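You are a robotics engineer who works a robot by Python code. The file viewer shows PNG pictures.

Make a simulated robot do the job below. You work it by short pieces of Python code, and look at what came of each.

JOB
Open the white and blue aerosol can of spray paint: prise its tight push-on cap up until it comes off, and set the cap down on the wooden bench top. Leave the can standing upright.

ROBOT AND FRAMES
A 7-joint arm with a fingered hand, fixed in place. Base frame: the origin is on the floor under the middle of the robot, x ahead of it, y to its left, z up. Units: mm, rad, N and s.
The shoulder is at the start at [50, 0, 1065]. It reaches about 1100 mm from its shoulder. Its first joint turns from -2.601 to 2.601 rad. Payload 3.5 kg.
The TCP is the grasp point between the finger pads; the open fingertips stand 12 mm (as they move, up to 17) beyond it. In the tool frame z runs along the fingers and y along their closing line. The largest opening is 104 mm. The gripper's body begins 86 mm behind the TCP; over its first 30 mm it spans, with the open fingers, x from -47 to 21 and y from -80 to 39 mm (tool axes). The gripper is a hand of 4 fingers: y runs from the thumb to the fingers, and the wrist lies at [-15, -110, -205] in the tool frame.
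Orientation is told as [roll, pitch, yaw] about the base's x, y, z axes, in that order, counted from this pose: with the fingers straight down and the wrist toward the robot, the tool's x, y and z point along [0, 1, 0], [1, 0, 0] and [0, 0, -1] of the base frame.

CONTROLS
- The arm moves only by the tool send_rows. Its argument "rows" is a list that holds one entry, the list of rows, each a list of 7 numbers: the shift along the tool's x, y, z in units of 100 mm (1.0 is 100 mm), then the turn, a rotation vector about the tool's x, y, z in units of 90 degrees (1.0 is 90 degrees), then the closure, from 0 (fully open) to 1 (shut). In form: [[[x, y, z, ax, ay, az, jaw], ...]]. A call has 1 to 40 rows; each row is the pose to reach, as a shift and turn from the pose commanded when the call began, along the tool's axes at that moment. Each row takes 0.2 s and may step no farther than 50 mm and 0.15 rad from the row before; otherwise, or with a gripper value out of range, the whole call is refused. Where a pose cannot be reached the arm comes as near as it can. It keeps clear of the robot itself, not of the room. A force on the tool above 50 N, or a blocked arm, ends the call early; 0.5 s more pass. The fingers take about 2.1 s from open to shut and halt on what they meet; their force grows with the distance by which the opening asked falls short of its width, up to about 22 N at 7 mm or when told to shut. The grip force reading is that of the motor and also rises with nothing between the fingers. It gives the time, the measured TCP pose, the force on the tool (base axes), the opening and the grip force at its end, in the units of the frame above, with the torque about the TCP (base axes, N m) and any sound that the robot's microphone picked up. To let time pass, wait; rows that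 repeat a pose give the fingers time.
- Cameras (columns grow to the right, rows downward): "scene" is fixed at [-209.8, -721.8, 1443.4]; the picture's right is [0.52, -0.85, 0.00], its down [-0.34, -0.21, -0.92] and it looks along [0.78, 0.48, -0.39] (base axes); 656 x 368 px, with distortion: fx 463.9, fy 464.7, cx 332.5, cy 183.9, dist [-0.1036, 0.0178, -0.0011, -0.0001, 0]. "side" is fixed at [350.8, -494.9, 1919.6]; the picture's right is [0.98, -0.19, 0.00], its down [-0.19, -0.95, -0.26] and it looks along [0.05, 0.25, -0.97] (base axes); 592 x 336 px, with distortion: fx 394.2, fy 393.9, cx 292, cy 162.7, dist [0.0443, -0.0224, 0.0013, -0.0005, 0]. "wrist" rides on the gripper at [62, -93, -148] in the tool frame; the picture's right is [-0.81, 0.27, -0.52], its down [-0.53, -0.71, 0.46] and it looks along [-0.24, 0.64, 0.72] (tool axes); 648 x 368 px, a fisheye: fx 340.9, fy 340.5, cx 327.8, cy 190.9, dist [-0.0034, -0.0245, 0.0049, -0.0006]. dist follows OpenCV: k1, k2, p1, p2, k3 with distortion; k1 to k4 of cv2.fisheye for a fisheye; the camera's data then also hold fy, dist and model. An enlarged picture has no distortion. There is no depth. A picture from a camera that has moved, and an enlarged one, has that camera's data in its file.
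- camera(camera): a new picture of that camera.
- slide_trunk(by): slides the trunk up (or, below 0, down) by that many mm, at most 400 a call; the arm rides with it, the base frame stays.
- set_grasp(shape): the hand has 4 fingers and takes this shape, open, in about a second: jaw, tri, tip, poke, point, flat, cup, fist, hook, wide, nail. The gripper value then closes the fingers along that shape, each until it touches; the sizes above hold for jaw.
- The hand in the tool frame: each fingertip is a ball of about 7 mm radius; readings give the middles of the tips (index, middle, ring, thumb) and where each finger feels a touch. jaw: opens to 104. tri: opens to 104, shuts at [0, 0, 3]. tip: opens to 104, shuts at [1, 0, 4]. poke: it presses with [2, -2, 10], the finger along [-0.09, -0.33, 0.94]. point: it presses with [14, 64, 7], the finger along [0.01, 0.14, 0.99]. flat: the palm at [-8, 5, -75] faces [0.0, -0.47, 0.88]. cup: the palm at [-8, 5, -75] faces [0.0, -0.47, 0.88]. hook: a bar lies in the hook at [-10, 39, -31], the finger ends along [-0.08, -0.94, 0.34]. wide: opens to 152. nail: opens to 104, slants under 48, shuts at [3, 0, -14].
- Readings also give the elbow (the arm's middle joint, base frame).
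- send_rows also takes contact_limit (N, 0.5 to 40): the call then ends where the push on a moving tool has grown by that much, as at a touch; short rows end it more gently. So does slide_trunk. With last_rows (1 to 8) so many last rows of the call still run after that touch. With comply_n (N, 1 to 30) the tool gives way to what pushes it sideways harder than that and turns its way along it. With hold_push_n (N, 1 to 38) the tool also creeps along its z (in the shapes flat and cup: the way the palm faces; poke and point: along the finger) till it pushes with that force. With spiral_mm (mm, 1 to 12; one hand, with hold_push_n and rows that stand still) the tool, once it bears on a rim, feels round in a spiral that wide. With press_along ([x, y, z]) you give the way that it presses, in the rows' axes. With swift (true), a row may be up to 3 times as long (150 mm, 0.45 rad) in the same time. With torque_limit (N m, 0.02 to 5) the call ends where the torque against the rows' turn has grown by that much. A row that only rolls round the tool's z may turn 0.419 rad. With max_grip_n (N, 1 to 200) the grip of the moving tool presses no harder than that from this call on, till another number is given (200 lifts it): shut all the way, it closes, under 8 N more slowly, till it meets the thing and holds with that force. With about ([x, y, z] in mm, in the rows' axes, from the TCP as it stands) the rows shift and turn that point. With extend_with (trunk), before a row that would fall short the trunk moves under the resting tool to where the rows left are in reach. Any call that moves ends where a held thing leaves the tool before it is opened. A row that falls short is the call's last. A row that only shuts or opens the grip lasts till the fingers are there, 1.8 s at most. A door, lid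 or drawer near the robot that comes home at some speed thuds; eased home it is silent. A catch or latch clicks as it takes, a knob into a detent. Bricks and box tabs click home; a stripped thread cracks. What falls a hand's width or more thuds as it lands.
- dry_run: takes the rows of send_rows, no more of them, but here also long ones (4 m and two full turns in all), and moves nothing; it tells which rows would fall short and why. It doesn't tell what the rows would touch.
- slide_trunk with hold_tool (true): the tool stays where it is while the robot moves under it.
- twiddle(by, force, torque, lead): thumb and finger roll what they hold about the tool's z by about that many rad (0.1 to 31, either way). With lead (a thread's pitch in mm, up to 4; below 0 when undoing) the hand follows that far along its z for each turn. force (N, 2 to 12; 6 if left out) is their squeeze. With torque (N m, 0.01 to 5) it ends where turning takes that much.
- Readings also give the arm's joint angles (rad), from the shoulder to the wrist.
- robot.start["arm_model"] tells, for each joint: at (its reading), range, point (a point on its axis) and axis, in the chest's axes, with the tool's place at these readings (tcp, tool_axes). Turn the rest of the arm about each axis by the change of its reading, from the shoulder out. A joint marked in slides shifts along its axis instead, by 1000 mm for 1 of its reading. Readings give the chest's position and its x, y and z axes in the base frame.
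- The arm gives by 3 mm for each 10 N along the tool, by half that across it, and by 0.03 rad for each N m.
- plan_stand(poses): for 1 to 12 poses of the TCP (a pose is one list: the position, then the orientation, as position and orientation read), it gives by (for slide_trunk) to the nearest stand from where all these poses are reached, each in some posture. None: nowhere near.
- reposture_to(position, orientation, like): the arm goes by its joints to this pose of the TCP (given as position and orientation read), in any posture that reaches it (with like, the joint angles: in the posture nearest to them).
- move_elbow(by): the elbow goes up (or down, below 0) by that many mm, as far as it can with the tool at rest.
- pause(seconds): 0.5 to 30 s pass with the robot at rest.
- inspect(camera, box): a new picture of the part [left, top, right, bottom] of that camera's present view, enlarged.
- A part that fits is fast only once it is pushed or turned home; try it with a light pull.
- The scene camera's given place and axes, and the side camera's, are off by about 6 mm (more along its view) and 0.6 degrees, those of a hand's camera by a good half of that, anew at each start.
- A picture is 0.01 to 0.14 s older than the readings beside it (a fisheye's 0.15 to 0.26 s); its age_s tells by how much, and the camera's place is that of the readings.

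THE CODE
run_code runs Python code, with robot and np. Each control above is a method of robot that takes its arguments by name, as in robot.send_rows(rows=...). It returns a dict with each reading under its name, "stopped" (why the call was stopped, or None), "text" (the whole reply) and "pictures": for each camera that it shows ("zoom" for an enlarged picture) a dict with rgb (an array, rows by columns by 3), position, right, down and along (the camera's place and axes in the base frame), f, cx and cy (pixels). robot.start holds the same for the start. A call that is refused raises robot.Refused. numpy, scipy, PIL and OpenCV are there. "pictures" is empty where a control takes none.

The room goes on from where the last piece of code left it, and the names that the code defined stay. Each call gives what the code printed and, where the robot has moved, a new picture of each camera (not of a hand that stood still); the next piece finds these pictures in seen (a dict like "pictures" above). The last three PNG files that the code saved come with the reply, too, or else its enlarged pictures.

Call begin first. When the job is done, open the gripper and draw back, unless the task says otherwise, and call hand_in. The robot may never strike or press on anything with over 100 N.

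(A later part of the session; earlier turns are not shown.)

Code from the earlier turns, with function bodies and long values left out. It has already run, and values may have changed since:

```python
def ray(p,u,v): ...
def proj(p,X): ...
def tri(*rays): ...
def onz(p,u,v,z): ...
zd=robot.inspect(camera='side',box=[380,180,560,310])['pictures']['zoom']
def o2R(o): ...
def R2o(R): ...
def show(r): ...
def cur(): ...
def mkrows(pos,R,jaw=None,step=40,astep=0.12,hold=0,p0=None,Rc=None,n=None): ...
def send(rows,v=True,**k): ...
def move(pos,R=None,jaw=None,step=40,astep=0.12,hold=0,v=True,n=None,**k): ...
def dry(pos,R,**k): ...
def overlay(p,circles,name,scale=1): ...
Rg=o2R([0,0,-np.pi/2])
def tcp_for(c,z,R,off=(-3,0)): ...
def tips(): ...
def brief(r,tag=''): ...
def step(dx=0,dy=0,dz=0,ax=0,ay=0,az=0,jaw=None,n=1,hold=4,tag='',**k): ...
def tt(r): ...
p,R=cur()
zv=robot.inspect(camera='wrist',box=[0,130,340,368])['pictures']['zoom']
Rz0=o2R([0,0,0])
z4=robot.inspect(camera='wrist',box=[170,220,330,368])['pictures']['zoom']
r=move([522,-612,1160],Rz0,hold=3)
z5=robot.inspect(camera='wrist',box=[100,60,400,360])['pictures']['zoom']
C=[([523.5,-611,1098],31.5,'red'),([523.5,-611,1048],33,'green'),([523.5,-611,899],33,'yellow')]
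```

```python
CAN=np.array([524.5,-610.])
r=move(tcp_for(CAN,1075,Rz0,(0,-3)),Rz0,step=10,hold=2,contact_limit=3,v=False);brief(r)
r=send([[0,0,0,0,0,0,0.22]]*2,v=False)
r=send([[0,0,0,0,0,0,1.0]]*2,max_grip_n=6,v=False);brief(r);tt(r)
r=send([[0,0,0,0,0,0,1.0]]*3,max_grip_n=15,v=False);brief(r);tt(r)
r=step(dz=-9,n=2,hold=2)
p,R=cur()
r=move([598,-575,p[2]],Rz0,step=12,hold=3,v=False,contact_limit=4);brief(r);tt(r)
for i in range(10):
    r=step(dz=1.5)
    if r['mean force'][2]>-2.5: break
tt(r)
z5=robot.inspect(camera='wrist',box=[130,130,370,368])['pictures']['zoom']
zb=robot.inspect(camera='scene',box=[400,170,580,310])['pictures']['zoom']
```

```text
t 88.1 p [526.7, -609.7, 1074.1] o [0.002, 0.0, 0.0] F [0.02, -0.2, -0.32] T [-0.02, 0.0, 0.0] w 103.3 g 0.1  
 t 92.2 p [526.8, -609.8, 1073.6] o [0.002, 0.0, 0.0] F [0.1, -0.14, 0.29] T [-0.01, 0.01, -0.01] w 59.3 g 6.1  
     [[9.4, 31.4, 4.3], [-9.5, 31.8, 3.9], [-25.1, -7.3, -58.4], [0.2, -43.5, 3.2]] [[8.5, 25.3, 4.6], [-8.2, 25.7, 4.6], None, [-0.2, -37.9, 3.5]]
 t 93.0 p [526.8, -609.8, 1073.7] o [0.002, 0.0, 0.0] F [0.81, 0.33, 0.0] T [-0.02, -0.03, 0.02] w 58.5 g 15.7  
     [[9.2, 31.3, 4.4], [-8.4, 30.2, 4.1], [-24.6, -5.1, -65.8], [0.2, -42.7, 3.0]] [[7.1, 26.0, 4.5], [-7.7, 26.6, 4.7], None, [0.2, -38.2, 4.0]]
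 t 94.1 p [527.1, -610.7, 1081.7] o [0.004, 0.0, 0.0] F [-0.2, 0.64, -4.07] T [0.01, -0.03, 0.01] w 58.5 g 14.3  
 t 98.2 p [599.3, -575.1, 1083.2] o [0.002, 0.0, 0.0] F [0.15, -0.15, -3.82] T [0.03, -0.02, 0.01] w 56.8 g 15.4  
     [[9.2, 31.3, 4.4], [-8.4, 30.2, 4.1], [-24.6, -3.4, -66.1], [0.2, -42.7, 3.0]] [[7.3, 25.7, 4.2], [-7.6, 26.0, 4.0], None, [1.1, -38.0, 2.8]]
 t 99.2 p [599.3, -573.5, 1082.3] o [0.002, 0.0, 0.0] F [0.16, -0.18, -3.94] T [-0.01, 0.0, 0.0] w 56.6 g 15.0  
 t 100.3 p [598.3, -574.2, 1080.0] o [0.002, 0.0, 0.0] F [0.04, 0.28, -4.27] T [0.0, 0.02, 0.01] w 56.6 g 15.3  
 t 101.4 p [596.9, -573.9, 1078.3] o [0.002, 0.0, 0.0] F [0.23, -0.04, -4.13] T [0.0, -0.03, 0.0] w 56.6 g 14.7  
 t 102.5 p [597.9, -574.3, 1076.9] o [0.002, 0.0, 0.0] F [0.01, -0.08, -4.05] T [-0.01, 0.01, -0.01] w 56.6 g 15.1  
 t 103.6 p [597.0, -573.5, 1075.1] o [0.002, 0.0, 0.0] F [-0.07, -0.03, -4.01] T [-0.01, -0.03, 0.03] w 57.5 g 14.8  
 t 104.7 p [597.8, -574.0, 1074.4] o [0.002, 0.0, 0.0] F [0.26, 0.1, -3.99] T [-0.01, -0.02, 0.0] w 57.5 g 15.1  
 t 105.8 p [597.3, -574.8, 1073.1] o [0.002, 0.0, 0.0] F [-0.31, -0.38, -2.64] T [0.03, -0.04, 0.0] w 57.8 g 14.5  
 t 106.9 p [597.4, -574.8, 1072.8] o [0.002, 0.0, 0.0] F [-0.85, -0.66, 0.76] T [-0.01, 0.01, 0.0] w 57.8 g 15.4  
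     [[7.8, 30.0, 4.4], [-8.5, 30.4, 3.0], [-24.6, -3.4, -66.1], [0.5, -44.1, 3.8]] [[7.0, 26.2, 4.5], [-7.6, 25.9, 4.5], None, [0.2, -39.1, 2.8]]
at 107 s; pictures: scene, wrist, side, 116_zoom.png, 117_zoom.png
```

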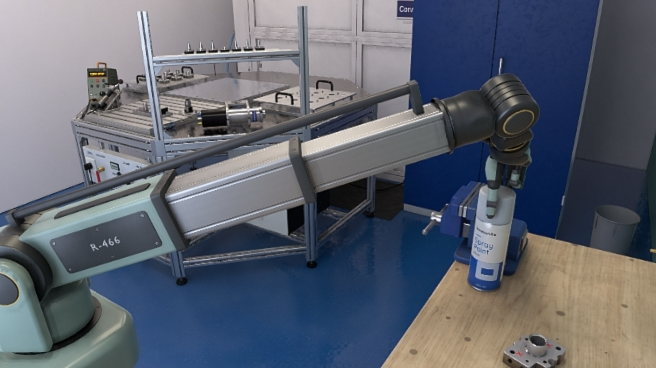

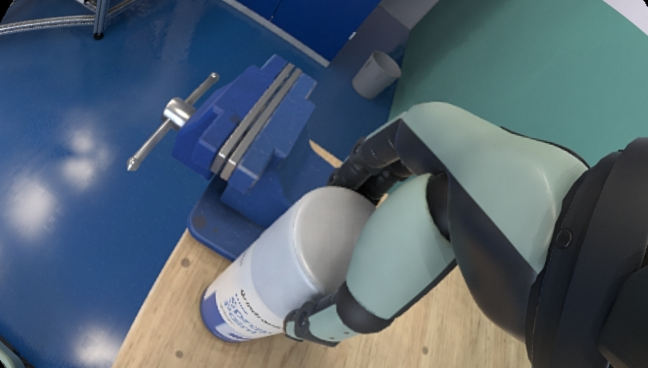

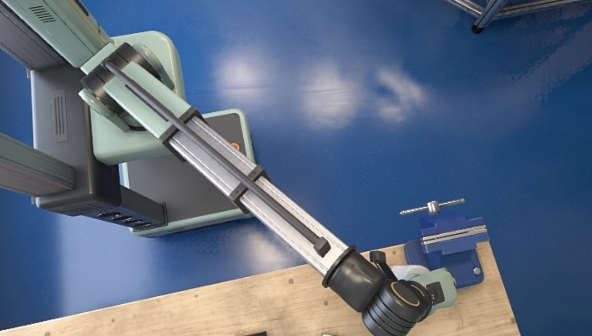

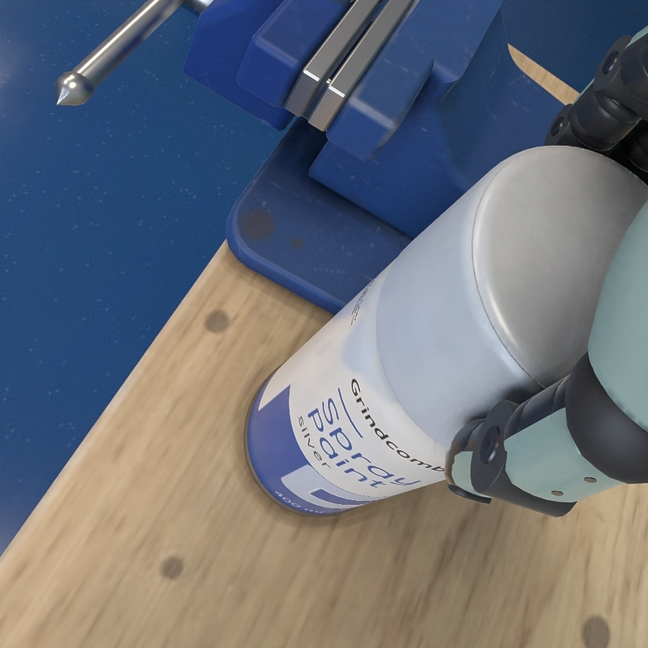

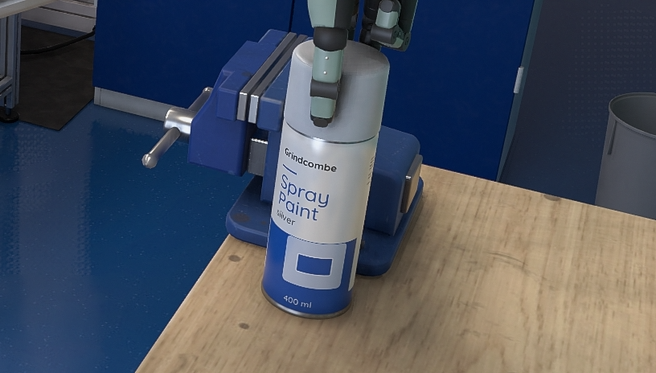

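```python
r=step(dz=-4)
r=step(dy=6,n=3)
for i in range(10):
    r=step(dy=1.5)
    if abs(r['wrist_torque'][1])>0.13: break
tt(r)
z5=robot.inspect(camera='wrist',box=[130,130,370,368])['pictures']['zoom']
```

```text
t 108.0 p [597.7, -573.8, 1075.5] o [0.002, 0.0, 0.0] F [-0.12, -0.16, -4.22] T [0.01, -0.01, 0.01] w 56.3 g 14.8  
 t 109.5 p [604.9, -573.0, 1075.5] o [0.002, 0.0, 0.0] F [0.04, -0.31, -3.84] T [0.02, -0.06, 0.01] w 56.2 g 15.4  
 t 110.6 p [605.7, -574.1, 1075.4] o [0.002, 0.0, 0.0] F [0.33, -0.08, -3.93] T [-0.04, 0.01, -0.01] w 56.2 g 15.1  
 t 111.7 p [607.6, -575.4, 1074.7] o [0.002, 0.0, 0.0] F [-0.27, -0.17, -3.66] T [0.03, -0.03, -0.02] w 56.2 g 14.7  
 t 113.0 p [609.7, -576.1, 1074.8] o [-0.003, 0.0, -0.001] F [-0.48, -0.3, -4.06] T [0.0, 0.08, 0.01] w 55.9 g 14.7  
 t 114.1 p [609.3, -574.5, 1074.6] o [-0.005, 0.002, -0.001] F [-1.44, -0.1, -3.68] T [-0.02, 0.13, 0.0] w 56.1 g 14.6  
 t 115.2 p [611.7, -574.1, 1073.7] o [-0.004, 0.004, 0.0] F [-1.12, 0.18, -3.77] T [0.03, 0.2, 0.0] w 56.1 g 15.0  
     [[8.5, 29.8, 3.2], [-8.5, 30.4, 3.0], [-24.6, -3.4, -66.1], [0.5, -44.1, 3.8]] [[6.5, 26.0, 4.0], [-8.0, 25.9, 4.4], None, [-0.2, -39.3, 3.2]]
at 115 s; pictures: scene, wrist, side, 126_zoom.png
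```

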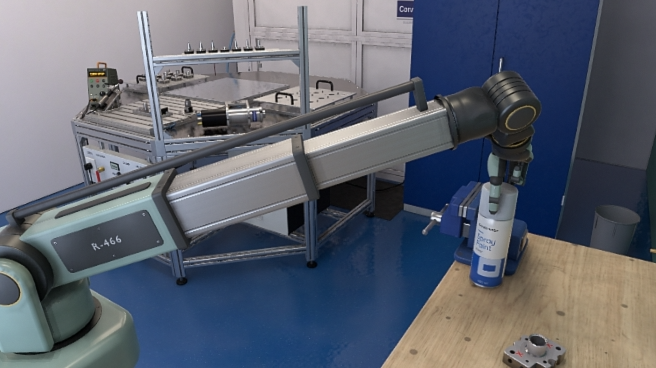

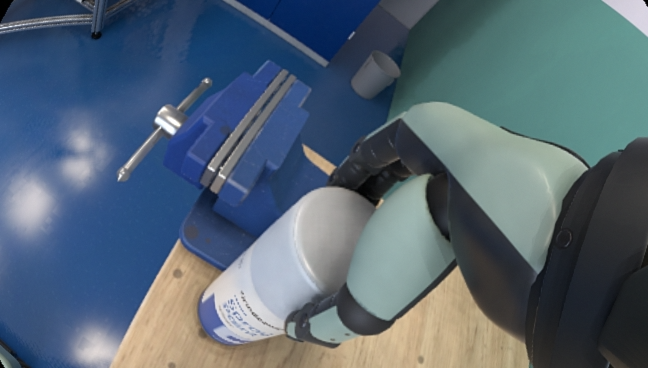

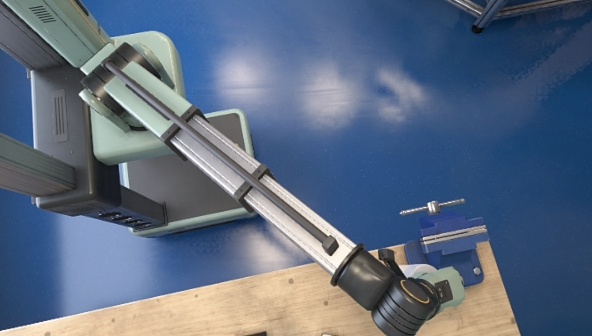

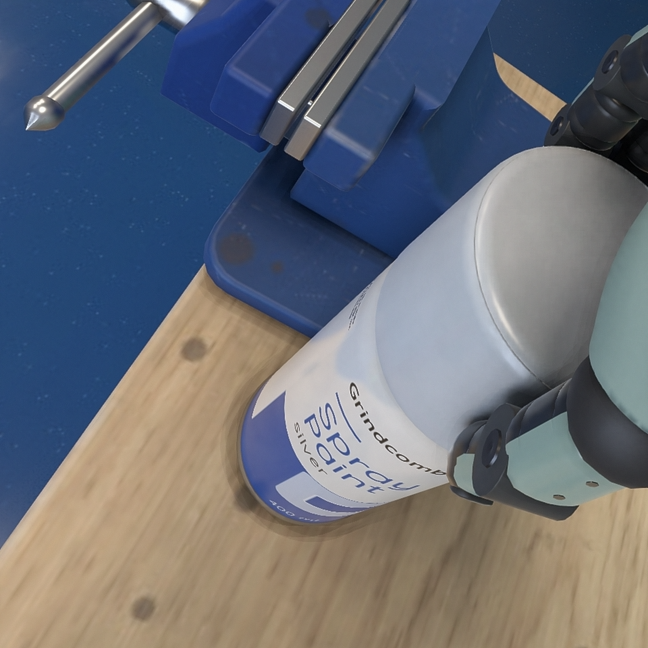

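```python
r=step(dy=-3)
for i in range(6):
    r=step(dz=1.2)
    if r['mean force'][2]>-1.5: break
tt(r)
p,R=cur(); ft=np.array(r['fingertips']); print('can centre',p+R@np.array([0,(ft[:2,1].mean()+ft[3,1])/2+0.5,0]))
CAN=(p+R@np.array([0,(ft[:2,1].mean()+ft[3,1])/2+0.5,0]))[:2]
r=send([[0,0,0,0,0,0,j] for j in (0.42,0.38,0.3,0.2,0.0,0.0)],v=False);brief(r)
al=0.3
Ro=o2R([0,-al,0])
pt=np.array([CAN[0],CAN[1],1069.])-Ro@np.array([0,-1.5,3.5])
print(pt)
r=move(pt+[0,0,12],Rz0,step=6,v=False,contact_limit=3);brief(r)
r=move(pt+[0,0,8],Ro,astep=0.05,v=False,contact_limit=3);brief(r)
r=move(pt,Ro,step=4,hold=3,v=False,contact_limit=3);brief(r);tt(r)
z5=robot.inspect(camera='wrist',box=[130,130,370,368])['pictures']['zoom']
zb=robot.inspect(camera='scene',box=[420,150,560,260])['pictures']['zoom']
```

```text
t 116.3 p [609.0, -574.6, 1073.8] o [-0.004, -0.003, 0.0] F [-0.7, -0.1, -4.23] T [-0.03, 0.05, -0.02] w 56.1 g 14.9  
 t 117.4 p [609.5, -574.1, 1072.8] o [-0.004, -0.003, 0.0] F [-0.63, 0.09, -4.1] T [-0.01, 0.03, 0.01] w 55.9 g 14.8  
 t 118.5 p [608.8, -574.2, 1073.0] o [-0.004, -0.005, 0.0] F [-0.39, -0.38, -1.75] T [-0.02, -0.03, 0.02] w 55.0 g 14.8  
 t 119.6 p [608.9, -574.4, 1072.8] o [-0.006, -0.005, 0.0] F [-0.85, -0.33, 1.32] T [0.01, 0.02, -0.01] w 55.0 g 15.1  
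     [[9.2, 29.7, 4.4], [-8.5, 30.4, 3.0], [-24.6, -3.4, -66.1], [0.5, -44.1, 3.8]] [[8.2, 25.9, 2.9], [-8.0, 25.4, 4.0], None, [-0.2, -38.9, 2.8]]
can centre [ 602.37508156 -574.4        1072.76737514]
 t 123.0 p [609.5, -574.1, 1073.9] o [-0.006, -0.005, 0.0] F [-0.18, 0.13, -0.42] T [-0.01, -0.01, -0.03] w 102.2 g 0.0  
[ 602.77376557 -574.4        1072.78695802]
 t 124.2 p [602.3, -575.0, 1083.2] o [0.004, 0.0, 0.0] F [0.3, 0.4, 0.1] T [0.0, 0.01, -0.01] w 102.2 g 0.2  
 t 126.8 p [602.6, -574.6, 1079.4] o [-0.003, -0.299, 0.003] F [0.0, 0.1, 0.5] T [0.0, 0.0, -0.01] w 102.2 g 0.0  
 t 128.1 p [604.1, -572.9, 1072.7] o [-0.003, -0.299, 0.005] F [0.0, 0.16, 0.06] T [0.0, -0.01, 0.02] w 102.2 g 0.0  
     [[8.9, 57.6, 2.5], [-8.8, 59.1, 3.9], [-24.8, -6.9, -55.5], [0.3, -60.4, 2.1]] None
at 128 s; pictures: scene, wrist, side, 136_zoom.png, 137_zoom.png
```

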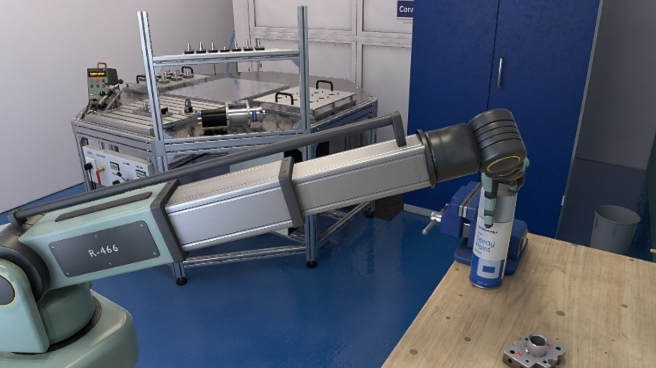

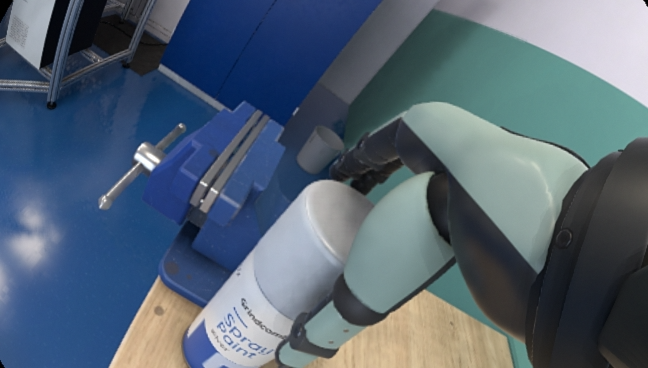

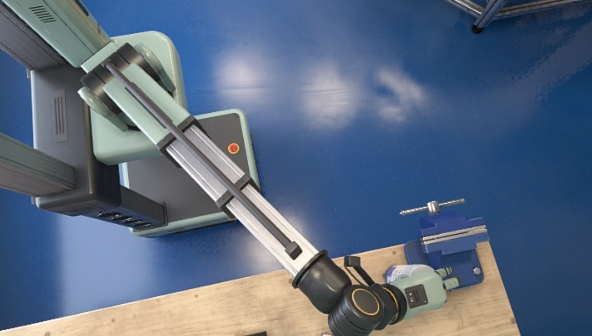

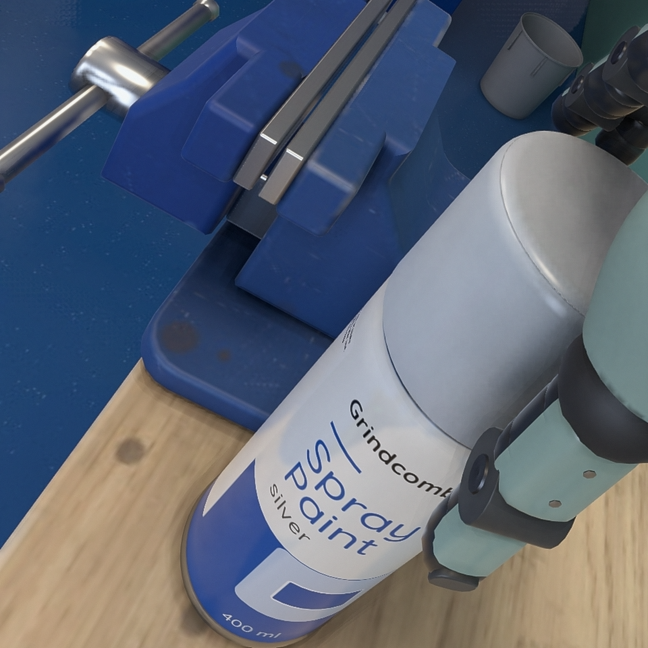

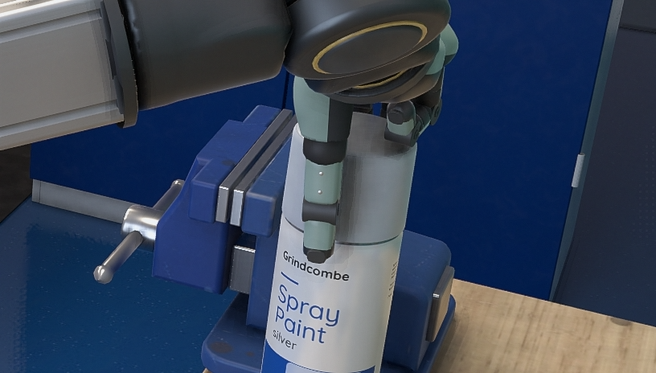

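```python
r=step(dx=-1.2,dy=-1)
r=send([[0,0,0,0,0,0,0.18]]*2,v=False)
r=send([[0,0,0,0,0,0,1.0]]*2,max_grip_n=6,v=False);brief(r);tt(r)
r=send([[0,0,0,0,0,0,1.0]]*4,max_grip_n=200,v=False);brief(r);tt(r)
print(np.round(tips(),1))
z5=robot.inspect(camera='wrist',box=[170,150,390,368])['pictures']['zoom']
zb=robot.inspect(camera='scene',box=[445,170,545,250])['pictures']['zoom']
```

```text
t 129.1 p [602.2, -575.9, 1072.2] o [-0.003, -0.299, 0.005] F [0.16, 0.12, -0.17] T [-0.01, -0.01, -0.03] w 102.2 g 0.1  
 t 132.2 p [602.3, -576.0, 1072.2] o [-0.003, -0.296, 0.004] F [0.28, -0.19, -0.15] T [0.01, 0.01, 0.02] w 63.2 g 5.7  
     [[8.7, 37.0, 4.3], [-8.7, 35.9, 3.6], [-25.3, -6.6, -58.8], [-0.4, -42.1, 3.1]] [[7.6, 31.6, 2.4], [-7.8, 30.4, 1.9], None, [0.9, -36.5, 5.0]]
 t 133.2 p [602.0, -576.0, 1072.4] o [-0.004, -0.292, 0.005] F [-0.45, 0.0, 0.48] T [0.01, 0.2, 0.03] w 59.6 g 22.0  
     [[9.4, 35.9, 4.7], [-8.7, 33.4, 4.0], [-25.6, -5.2, -65.1], [0.2, -40.9, 3.0]] [[8.6, 30.8, 3.3], [-7.6, 30.9, 2.8], None, [1.0, -36.7, 4.2]]
[[ 637.7 -566.4 1078.2]
 [ 635.2 -584.6 1078.2]
 [ 578.4 -601.5 1133.3]
 [ 563.7 -576.  1057.8]]
at 133 s; pictures: scene, wrist, side, 143_zoom.png, 144_zoom.png
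```

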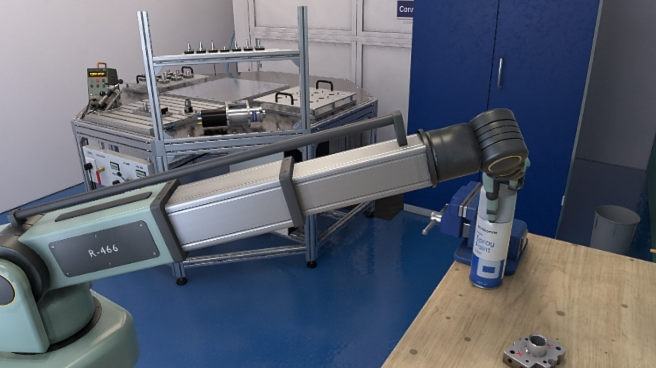

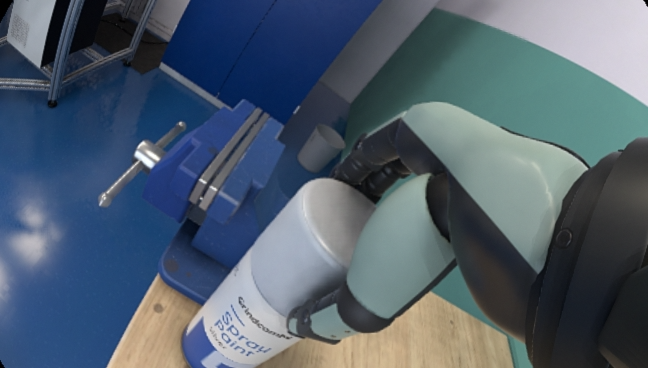

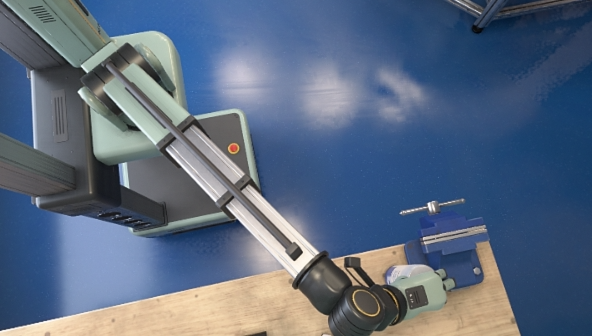

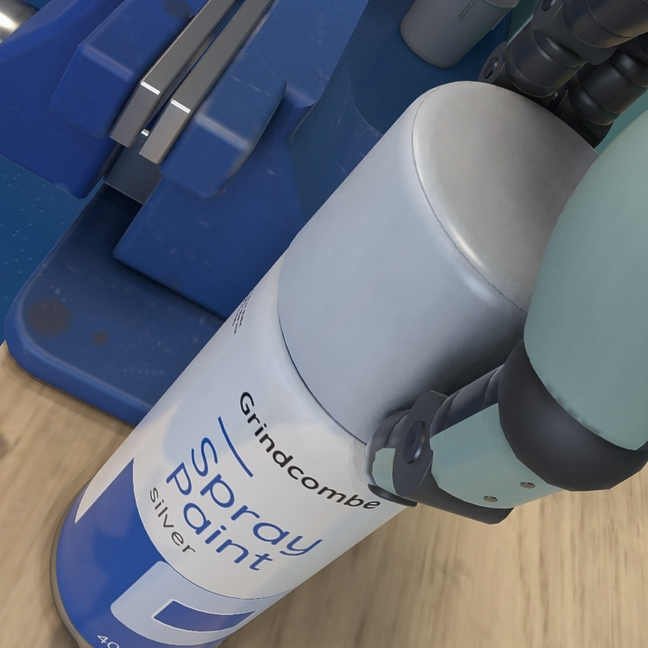

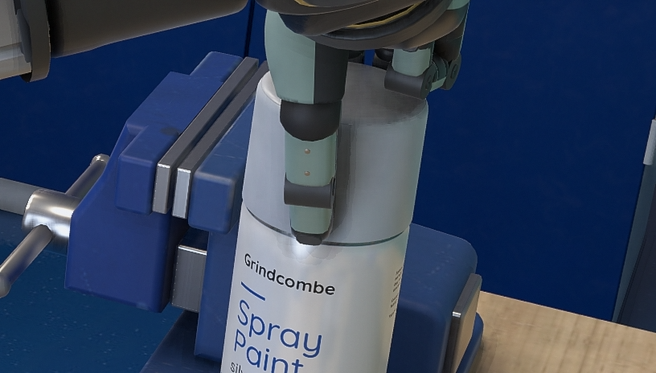

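```python
def wstep(d=(0,0,0),ax=0,**k):
    p,R=cur(); v=R.T@np.array(d,float); return step(dx=v[0],dy=v[1],dz=v[2],ax=ax,**k)
best=0
for i in range(10):
    r=wstep((0.3,0,0.1),ax=-0.022,hold=3);tt(r)
    T=r['wrist_torque'][1]
    if T<best-0.25 or r['stopped']: break
    best=max(best,T)
z5=robot.inspect(camera='wrist',box=[170,150,390,368])['pictures']['zoom']
zb=robot.inspect(camera='scene',box=[445,170,545,250])['pictures']['zoom']
```

```text
t 134.3 p [601.7, -576.1, 1074.3] o [0.002, -0.317, 0.002] F [-0.51, -0.56, 0.72] T [-0.01, 0.02, -0.05] w 59.2 g 21.6  {'heard': 'pop'}
   !! ['heard: pop']
     [[9.4, 35.9, 4.7], [-8.7, 33.4, 4.0], [-25.6, -5.2, -65.1], [0.2, -40.9, 3.0]] [[8.1, 31.1, 3.2], [-8.3, 30.0, 2.9], None, [0.4, -36.6, 4.1]]
 t 135.2 p [601.6, -575.9, 1074.6] o [-0.002, -0.336, 0.002] F [-0.71, -0.38, 2.32] T [0.02, 0.11, 0.01] w 59.2 g 22.0  
     [[9.4, 35.9, 4.7], [-8.7, 33.4, 4.0], [-25.6, -5.2, -65.1], [0.2, -40.9, 3.0]] [[8.1, 30.8, 2.9], [-7.7, 29.6, 2.8], None, [1.6, -36.5, 4.4]]
 t 136.1 p [602.1, -575.0, 1073.5] o [0.001, -0.364, 0.001] F [-1.43, -0.21, 2.32] T [-0.03, 0.12, 0.02] w 59.2 g 21.7  
     [[9.4, 35.9, 4.7], [-8.7, 33.4, 4.0], [-25.6, -5.2, -65.1], [0.2, -40.9, 3.0]] [[7.4, 31.4, 3.4], [-8.2, 29.2, 3.2], None, [0.7, -37.5, 3.2]]
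 t 137.0 p [601.7, -574.6, 1073.9] o [0.005, -0.377, 0.001] F [-1.58, 0.07, 3.55] T [0.01, 0.18, 0.01] w 58.9 g 21.5  
     [[9.4, 35.9, 4.7], [-8.7, 33.4, 4.0], [-25.6, -5.2, -65.1], [0.2, -40.9, 3.0]] [[8.4, 31.1, 3.8], [-8.4, 29.5, 3.9], None, [0.9, -36.5, 3.5]]
 t 137.9 p [600.7, -575.9, 1075.9] o [0.004, -0.401, 0.0] F [-2.34, -0.18, 4.37] T [-0.01, 0.23, -0.01] w 58.9 g 22.4  
     [[9.4, 35.9, 4.7], [-8.7, 33.4, 4.0], [-25.6, -5.2, -65.1], [-0.9, -40.6, 3.6]] [[8.0, 29.8, 2.9], [-7.5, 30.0, 3.5], None, [0.3, -37.8, 3.5]]
 t 138.8 p [600.4, -575.6, 1076.4] o [-0.005, -0.419, 0.0] F [-2.83, -0.35, 5.19] T [-0.02, 0.27, -0.02] w 58.9 g 21.4  
     [[9.4, 35.9, 4.7], [-8.7, 33.4, 4.0], [-25.6, -5.2, -65.1], [-1.1, -41.6, 3.0]] [[8.1, 30.8, 3.3], [-9.8, 29.7, 2.8], None, [0.3, -36.9, 3.4]]
 t 139.8 p [600.4, -575.5, 1077.0] o [0.004, -0.441, -0.001] F [-3.23, -0.23, 5.61] T [-0.01, 0.27, 0.0] w 58.8 g 22.3  
     [[9.4, 35.9, 4.7], [-8.7, 33.4, 4.0], [-25.6, -5.2, -65.1], [0.4, -41.4, 3.1]] [[8.1, 30.3, 2.8], [-9.7, 29.7, 3.3], None, [0.7, -36.5, 4.1]]
 t 140.7 p [601.7, -574.3, 1076.8] o [0.006, -0.461, -0.002] F [-4.11, -0.5, 8.0] T [-0.02, 0.35, 0.04] w 58.8 g 22.2  
     [[9.4, 35.9, 4.7], [-8.7, 33.4, 4.0], [-25.6, -5.2, -65.1], [0.4, -41.4, 3.1]] [[7.5, 29.6, 2.6], [-9.0, 28.8, 2.7], None, [-0.2, -36.6, 3.9]]
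 t 141.6 p [602.3, -574.7, 1078.1] o [-0.002, -0.487, -0.002] F [-5.16, 0.3, 8.59] T [0.03, 0.38, -0.03] w 58.8 g 21.7  
     [[9.4, 35.9, 4.7], [-10.1, 33.6, 4.1], [-25.6, -5.2, -65.1], [0.4, -41.4, 3.1]] [[8.9, 29.4, 3.3], [-9.2, 30.0, 2.8], None, [0.2, -37.0, 3.3]]
 t 142.5 p [602.3, -574.5, 1078.6] o [0.004, -0.505, -0.003] F [-5.18, -0.55, 10.08] T [0.01, 0.46, 0.0] w 58.8 g 21.1  
     [[9.4, 35.9, 4.7], [-10.1, 33.6, 4.1], [-25.6, -5.2, -65.1], [0.4, -41.4, 3.1]] [[7.9, 31.2, 2.8], [-9.0, 30.7, 2.8], None, [0.8, -36.9, 3.7]]
at 143 s; pictures: scene, wrist, side, 156_zoom.png, 157_zoom.png
```

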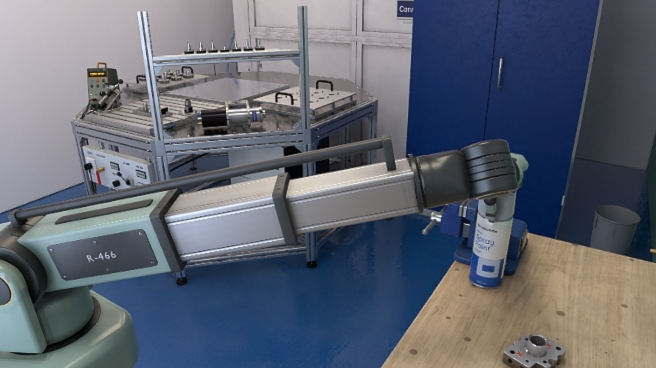

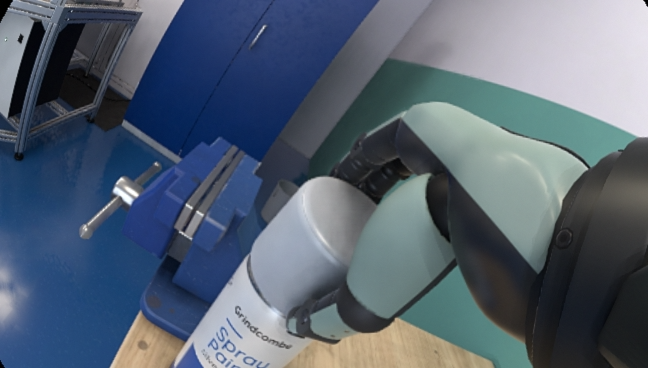

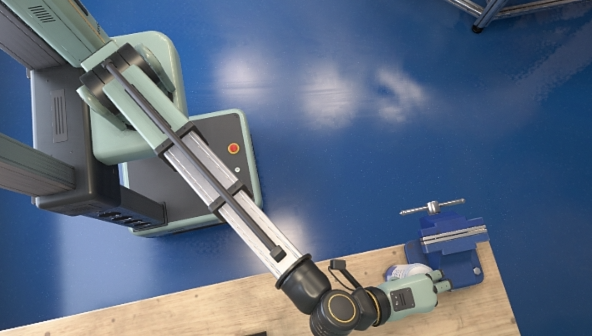

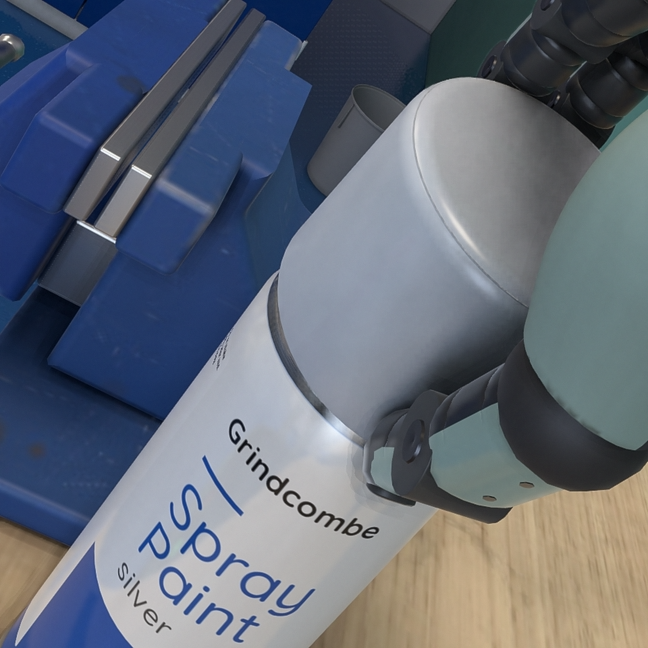

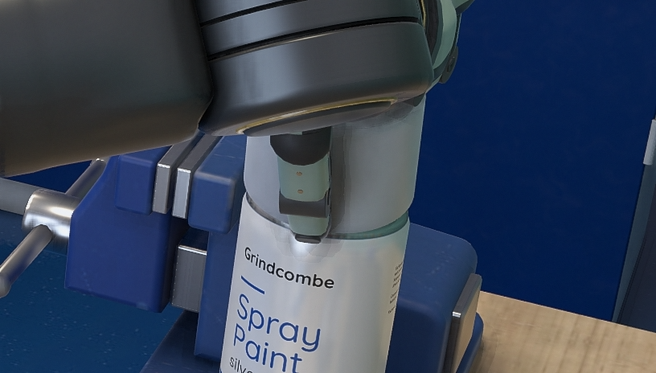

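```python
for i in range(4):
    r=wstep((-0.4,0,1.4),ax=0.05,n=2,hold=3);tt(r)
    if r['stopped']: break
z5=robot.inspect(camera='wrist',box=[170,150,390,368])['pictures']['zoom']
zb=robot.inspect(camera='scene',box=[420,170,580,300])['pictures']['zoom']
```

```text
t 143.6 p [602.6, -574.9, 1077.6] o [0.004, -0.458, 0.002] F [-3.46, -0.24, 5.97] T [-0.01, 0.23, 0.02] w 58.6 g 22.3  
     [[9.4, 35.9, 4.7], [-10.1, 33.6, 4.1], [-25.6, -5.2, -65.1], [0.4, -41.4, 3.1]] [[8.5, 29.8, 3.0], [-8.9, 29.0, 3.1], None, [1.1, -37.4, 4.3]]
 t 144.7 p [603.6, -574.7, 1077.4] o [0.002, -0.415, 0.001] F [-1.57, -0.05, 1.49] T [-0.02, 0.08, -0.01] w 58.6 g 21.9  
     [[8.9, 34.4, 4.2], [-9.0, 34.1, 3.5], [-25.6, -5.2, -65.1], [-0.3, -40.5, 3.1]] [[7.5, 30.0, 3.2], [-8.2, 29.0, 3.5], None, [0.2, -36.6, 3.8]]
 t 145.8 p [603.7, -575.2, 1077.7] o [0.002, -0.367, 0.002] F [-0.13, 0.32, -0.35] T [-0.02, 0.04, 0.0] w 58.6 g 21.7  
     [[8.9, 34.4, 4.2], [-9.0, 34.1, 3.5], [-25.6, -5.2, -65.1], [-0.3, -41.2, 3.0]] [[7.6, 30.2, 3.2], [-8.1, 29.3, 3.2], None, [1.2, -37.9, 3.7]]
 t 146.9 p [602.0, -575.0, 1079.7] o [0.0, -0.317, 0.001] F [-0.08, -0.02, -0.61] T [0.0, 0.0, 0.05] w 58.6 g 21.6  
     [[8.9, 34.4, 4.2], [-9.0, 34.1, 3.5], [-25.6, -5.2, -65.1], [-0.3, -41.2, 3.0]] [[7.4, 30.4, 3.4], [-7.6, 29.4, 2.5], None, [1.6, -37.1, 4.4]]
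at 147 s; pictures: scene, wrist, side, 163_zoom.png, 164_zoom.png
```

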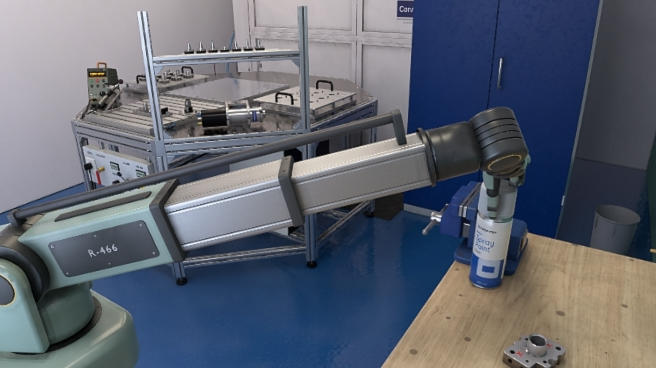

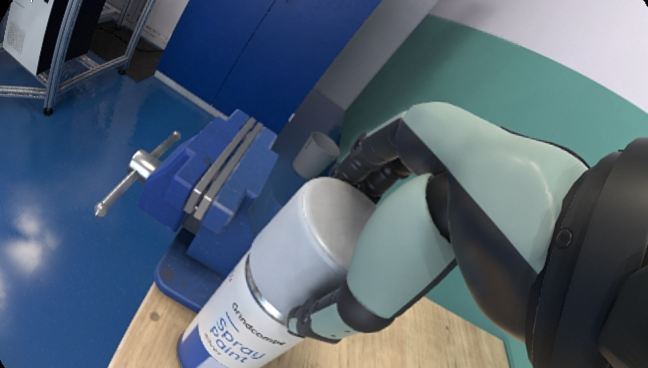

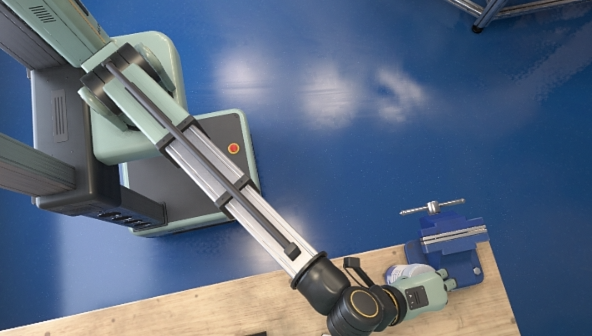

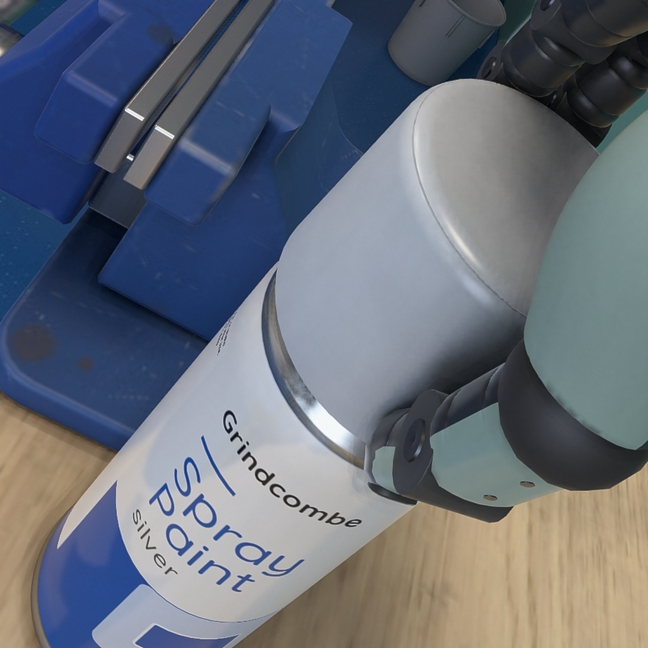

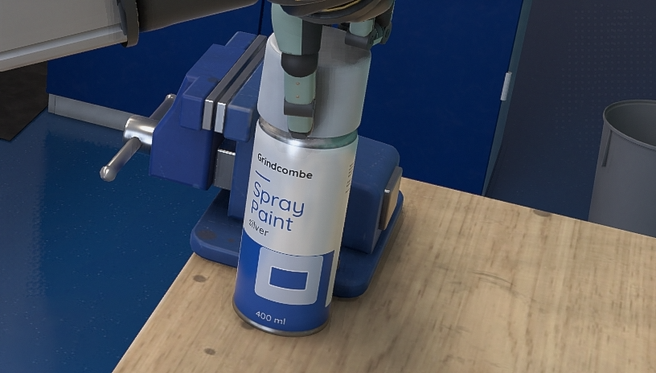

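```python
r=wstep((0,0,10),n=4,hold=3,contact_limit=2.5)
if r['mean force'][2]>-2 and not r['stopped']:
    r=wstep((0,0,65),n=10,hold=3,contact_limit=2.5)
tt(r)
z5=robot.inspect(camera='wrist',box=[150,150,390,368])['pictures']['zoom']
zb=robot.inspect(camera='scene',box=[400,130,600,300])['pictures']['zoom']
```

```text
t 148.5 p [603.2, -574.0, 1087.9] o [0.0, -0.317, 0.001] F [-0.17, 0.02, -0.18] T [-0.01, -0.01, 0.01] w 58.4 g 22.0  
 t 151.9 p [602.9, -572.6, 1154.3] o [0.0, -0.317, 0.001] F [-0.45, -0.16, 0.17] T [0.02, -0.02, -0.01] w 58.2 g 22.1  
     [[9.4, 34.6, 3.6], [-9.0, 32.7, 3.5], [-25.6, -5.2, -65.1], [0.5, -41.0, 3.2]] [[8.1, 30.2, 2.2], [-8.2, 29.7, 2.4], None, [2.2, -36.7, 3.8]]
at 152 s; pictures: scene, wrist, side, 168_zoom.png, 169_zoom.png
```

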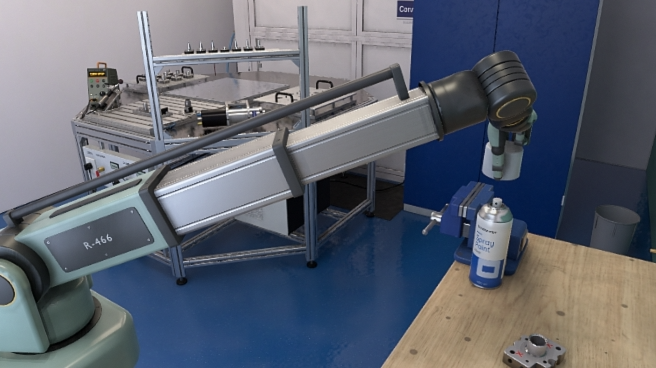

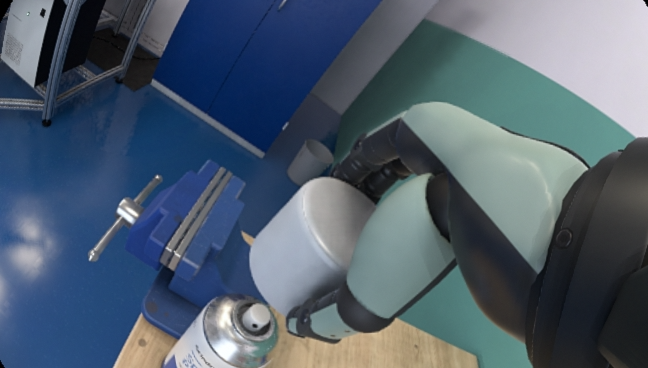

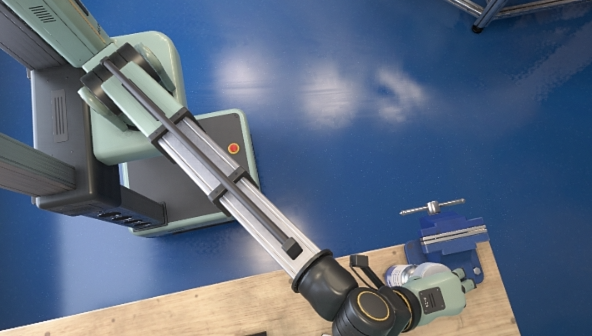

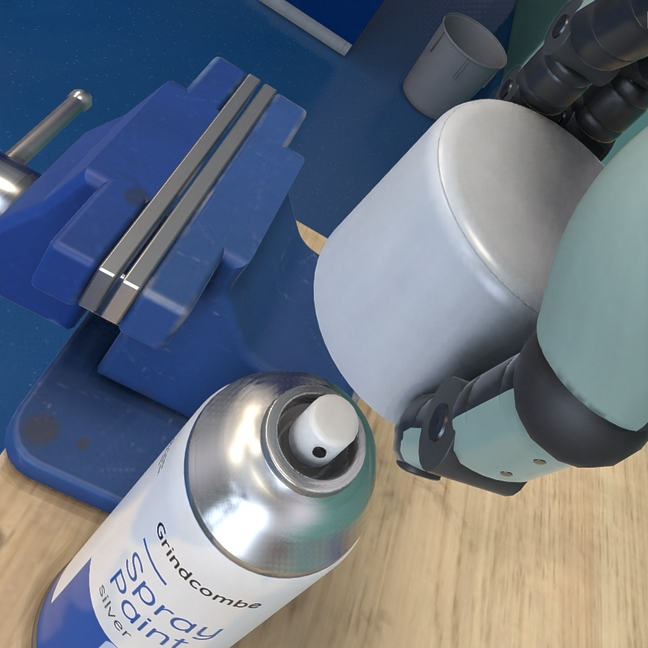

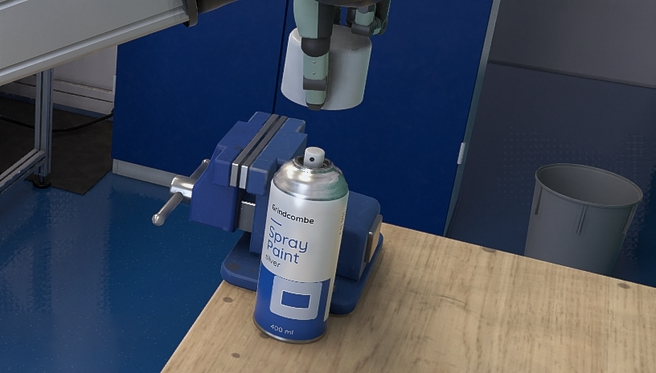

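```python
Rc=o2R([0,-0.295,-0.9])
dry([470,-580,935],Rc)
r=move([470,-580,1160],Rc,step=20,astep=0.1,v=False);brief(r)
r=move([470,-580,1000],Rc,step=20,v=False);brief(r)
r=move([470,-580,945],Rc,step=8,hold=3,v=False,contact_limit=3);brief(r);tt(r)
z5=robot.inspect(camera='wrist',box=[190,150,390,368])['pictures']['zoom']
zb=robot.inspect(camera='scene',box=[400,260,540,350])['pictures']['zoom']
```

```text
every row is in reach
fingertips at the last pose, as now bent (base frame): [[498.0, -603.0, 941.0], [483.0, -614.0, 941.0], [436.0, -579.0, 996.0], [446.0, -552.0, 921.0]]
 t 154.6 p [469.2, -582.0, 1159.7] o [0.005, -0.294, -0.904] F [0.1, 0.8, -0.6] T [-0.02, 0.04, 0.07] w 58.2 g 22.0  
 t 156.9 p [471.2, -580.2, 999.0] o [-0.002, -0.295, -0.899] F [0.4, -0.8, -0.6] T [0.02, 0.03, 0.0] w 57.9 g 21.9  
 t 159.8 p [469.1, -580.6, 945.6] o [-0.002, -0.295, -0.899] F [-0.11, -0.35, -0.19] T [0.02, -0.05, 0.02] w 54.9 g 22.1  
     [[9.4, 34.6, 3.6], [-9.0, 32.7, 3.5], [-25.6, -5.2, -65.1], [-0.1, -40.7, 2.9]] [[8.3, 30.2, 3.2], [-7.3, 28.8, 3.5], None, [0.4, -35.7, 4.0]]
at 160 s; pictures: scene, wrist, side, 175_zoom.png, 176_zoom.png
```

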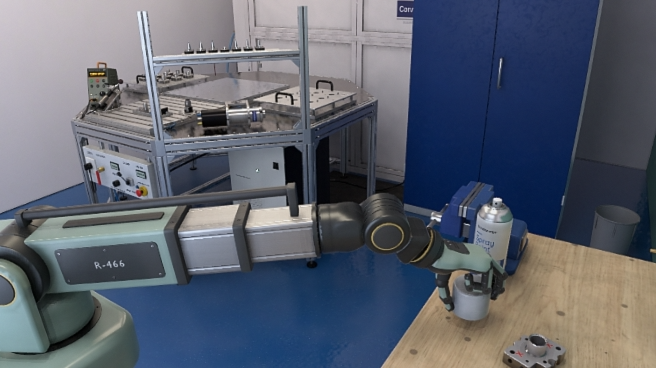

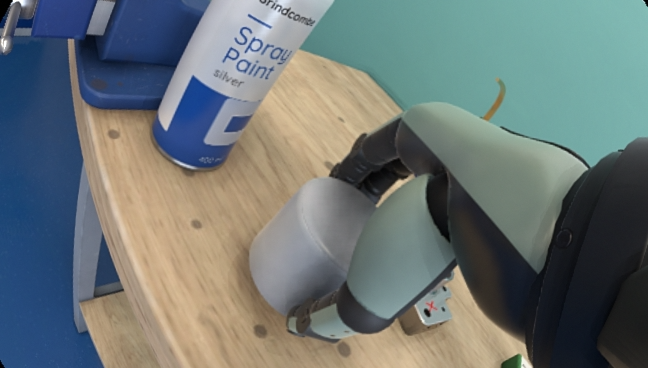

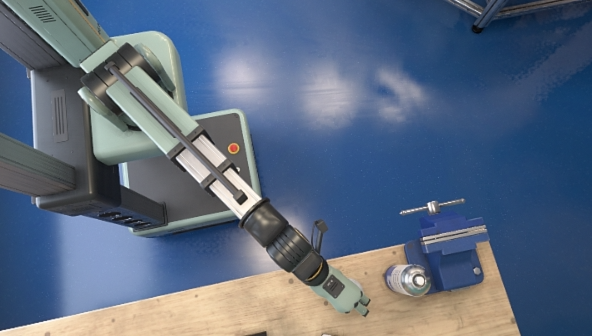

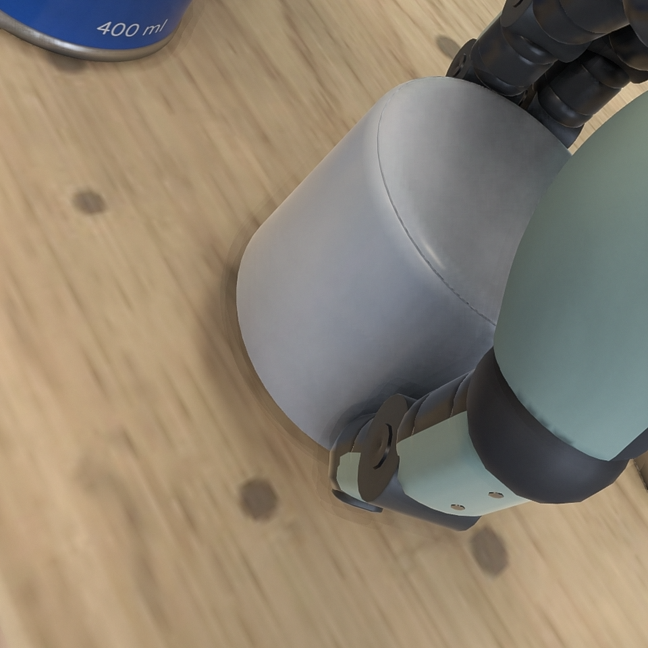

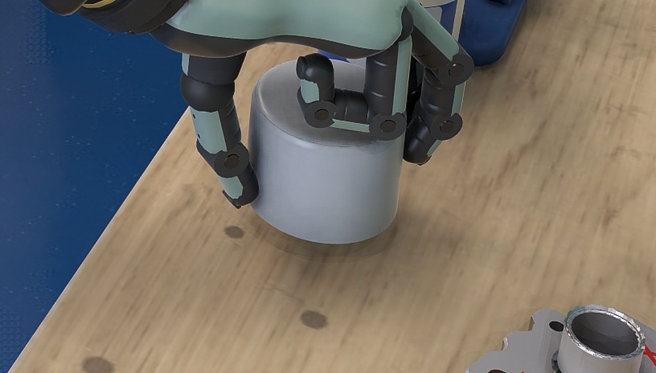

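```python
p,R=cur()
c=p+R@np.array([0,-3.5,3.5]); print(c)
C=[([c[0],c[1],p[2]+26],31.5,'red'),([c[0],c[1],p[2]-24],32.5,'green')]+[(t,7,'cyan') for t in tips()]
overlay(z5,C,'a.png');overlay(zb,C,'b.png')
```

```text
[ 467.64358606 -578.77969937  941.23360972]
at 160 s; pictures: a.png, b.png
```

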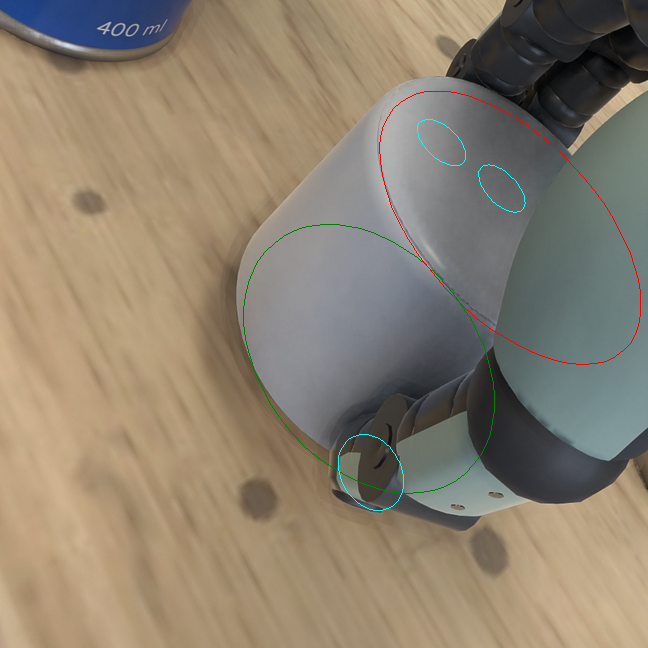

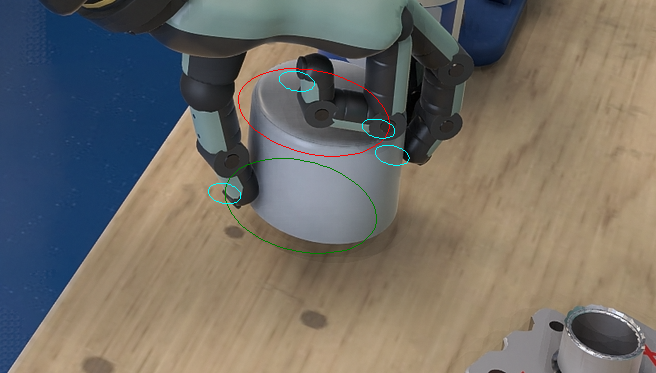

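```python
r=wstep((0,0,-10),ax=0.05,n=4,hold=3,contact_limit=2.5)
for i in range(14):
    r=wstep((0,0,-1.2),hold=3)
    if r['mean force'][2]>1.0: break
tt(r)
z5=robot.inspect(camera='wrist',box=[190,150,390,368])['pictures']['zoom']
zb=robot.inspect(camera='scene',box=[410,270,540,350])['pictures']['zoom']
```

```text
t 161.4 p [469.2, -581.0, 935.8] o [0.001, -0.245, -0.9] F [0.05, -0.07, 0.1] T [0.0, -0.01, 0.0] w 54.9 g 22.3  
 t 162.3 p [468.4, -579.8, 935.3] o [0.001, -0.245, -0.9] F [-0.15, -0.25, 0.28] T [0.02, 0.01, 0.02] w 54.9 g 21.4  
 t 163.2 p [468.6, -580.2, 934.5] o [0.001, -0.245, -0.9] F [0.53, 0.07, -0.32] T [0.03, -0.01, 0.02] w 54.9 g 21.9  
 t 164.1 p [469.6, -581.8, 931.9] o [0.001, -0.245, -0.9] F [-0.2, -0.37, -0.15] T [-0.03, 0.03, -0.02] w 54.9 g 22.4  
 t 165.0 p [469.6, -580.3, 931.8] o [0.001, -0.245, -0.9] F [-0.31, -0.28, 0.03] T [-0.01, 0.01, 0.0] w 54.9 g 21.7  
 t 165.9 p [470.3, -580.3, 930.2] o [0.001, -0.245, -0.9] F [0.21, -0.03, -0.25] T [0.03, 0.01, 0.03] w 54.9 g 22.0  
 t 166.8 p [469.6, -581.0, 929.0] o [0.001, -0.245, -0.9] F [-0.43, -0.03, -0.36] T [-0.02, -0.02, 0.05] w 54.9 g 22.0  
 t 167.7 p [469.1, -581.5, 929.1] o [0.001, -0.245, -0.9] F [-0.28, -0.33, -0.33] T [0.01, -0.01, 0.01] w 54.9 g 22.5  
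 t 168.6 p [470.2, -581.1, 926.6] o [0.001, -0.245, -0.9] F [-0.1, 0.34, 0.0] T [0.04, 0.01, 0.0] w 54.9 g 21.8  
 t 169.5 p [469.5, -581.3, 925.3] o [0.0, -0.245, -0.9] F [0.13, 0.01, -0.06] T [-0.02, -0.01, 0.01] w 54.9 g 22.2  
 t 170.4 p [468.8, -580.6, 924.4] o [0.0, -0.245, -0.9] F [0.57, 0.55, 1.46] T [0.0, 0.02, 0.02] w 54.9 g 22.4  
     [[8.9, 35.3, 4.7], [-9.0, 32.7, 3.5], [-25.6, -5.2, -65.1], [-0.1, -40.7, 2.9]] [[8.1, 29.4, 3.1], [-8.0, 28.9, 2.6], None, [1.4, -36.3, 3.8]]
at 170 s; pictures: scene, wrist, side, 189_zoom.png, 190_zoom.png
```

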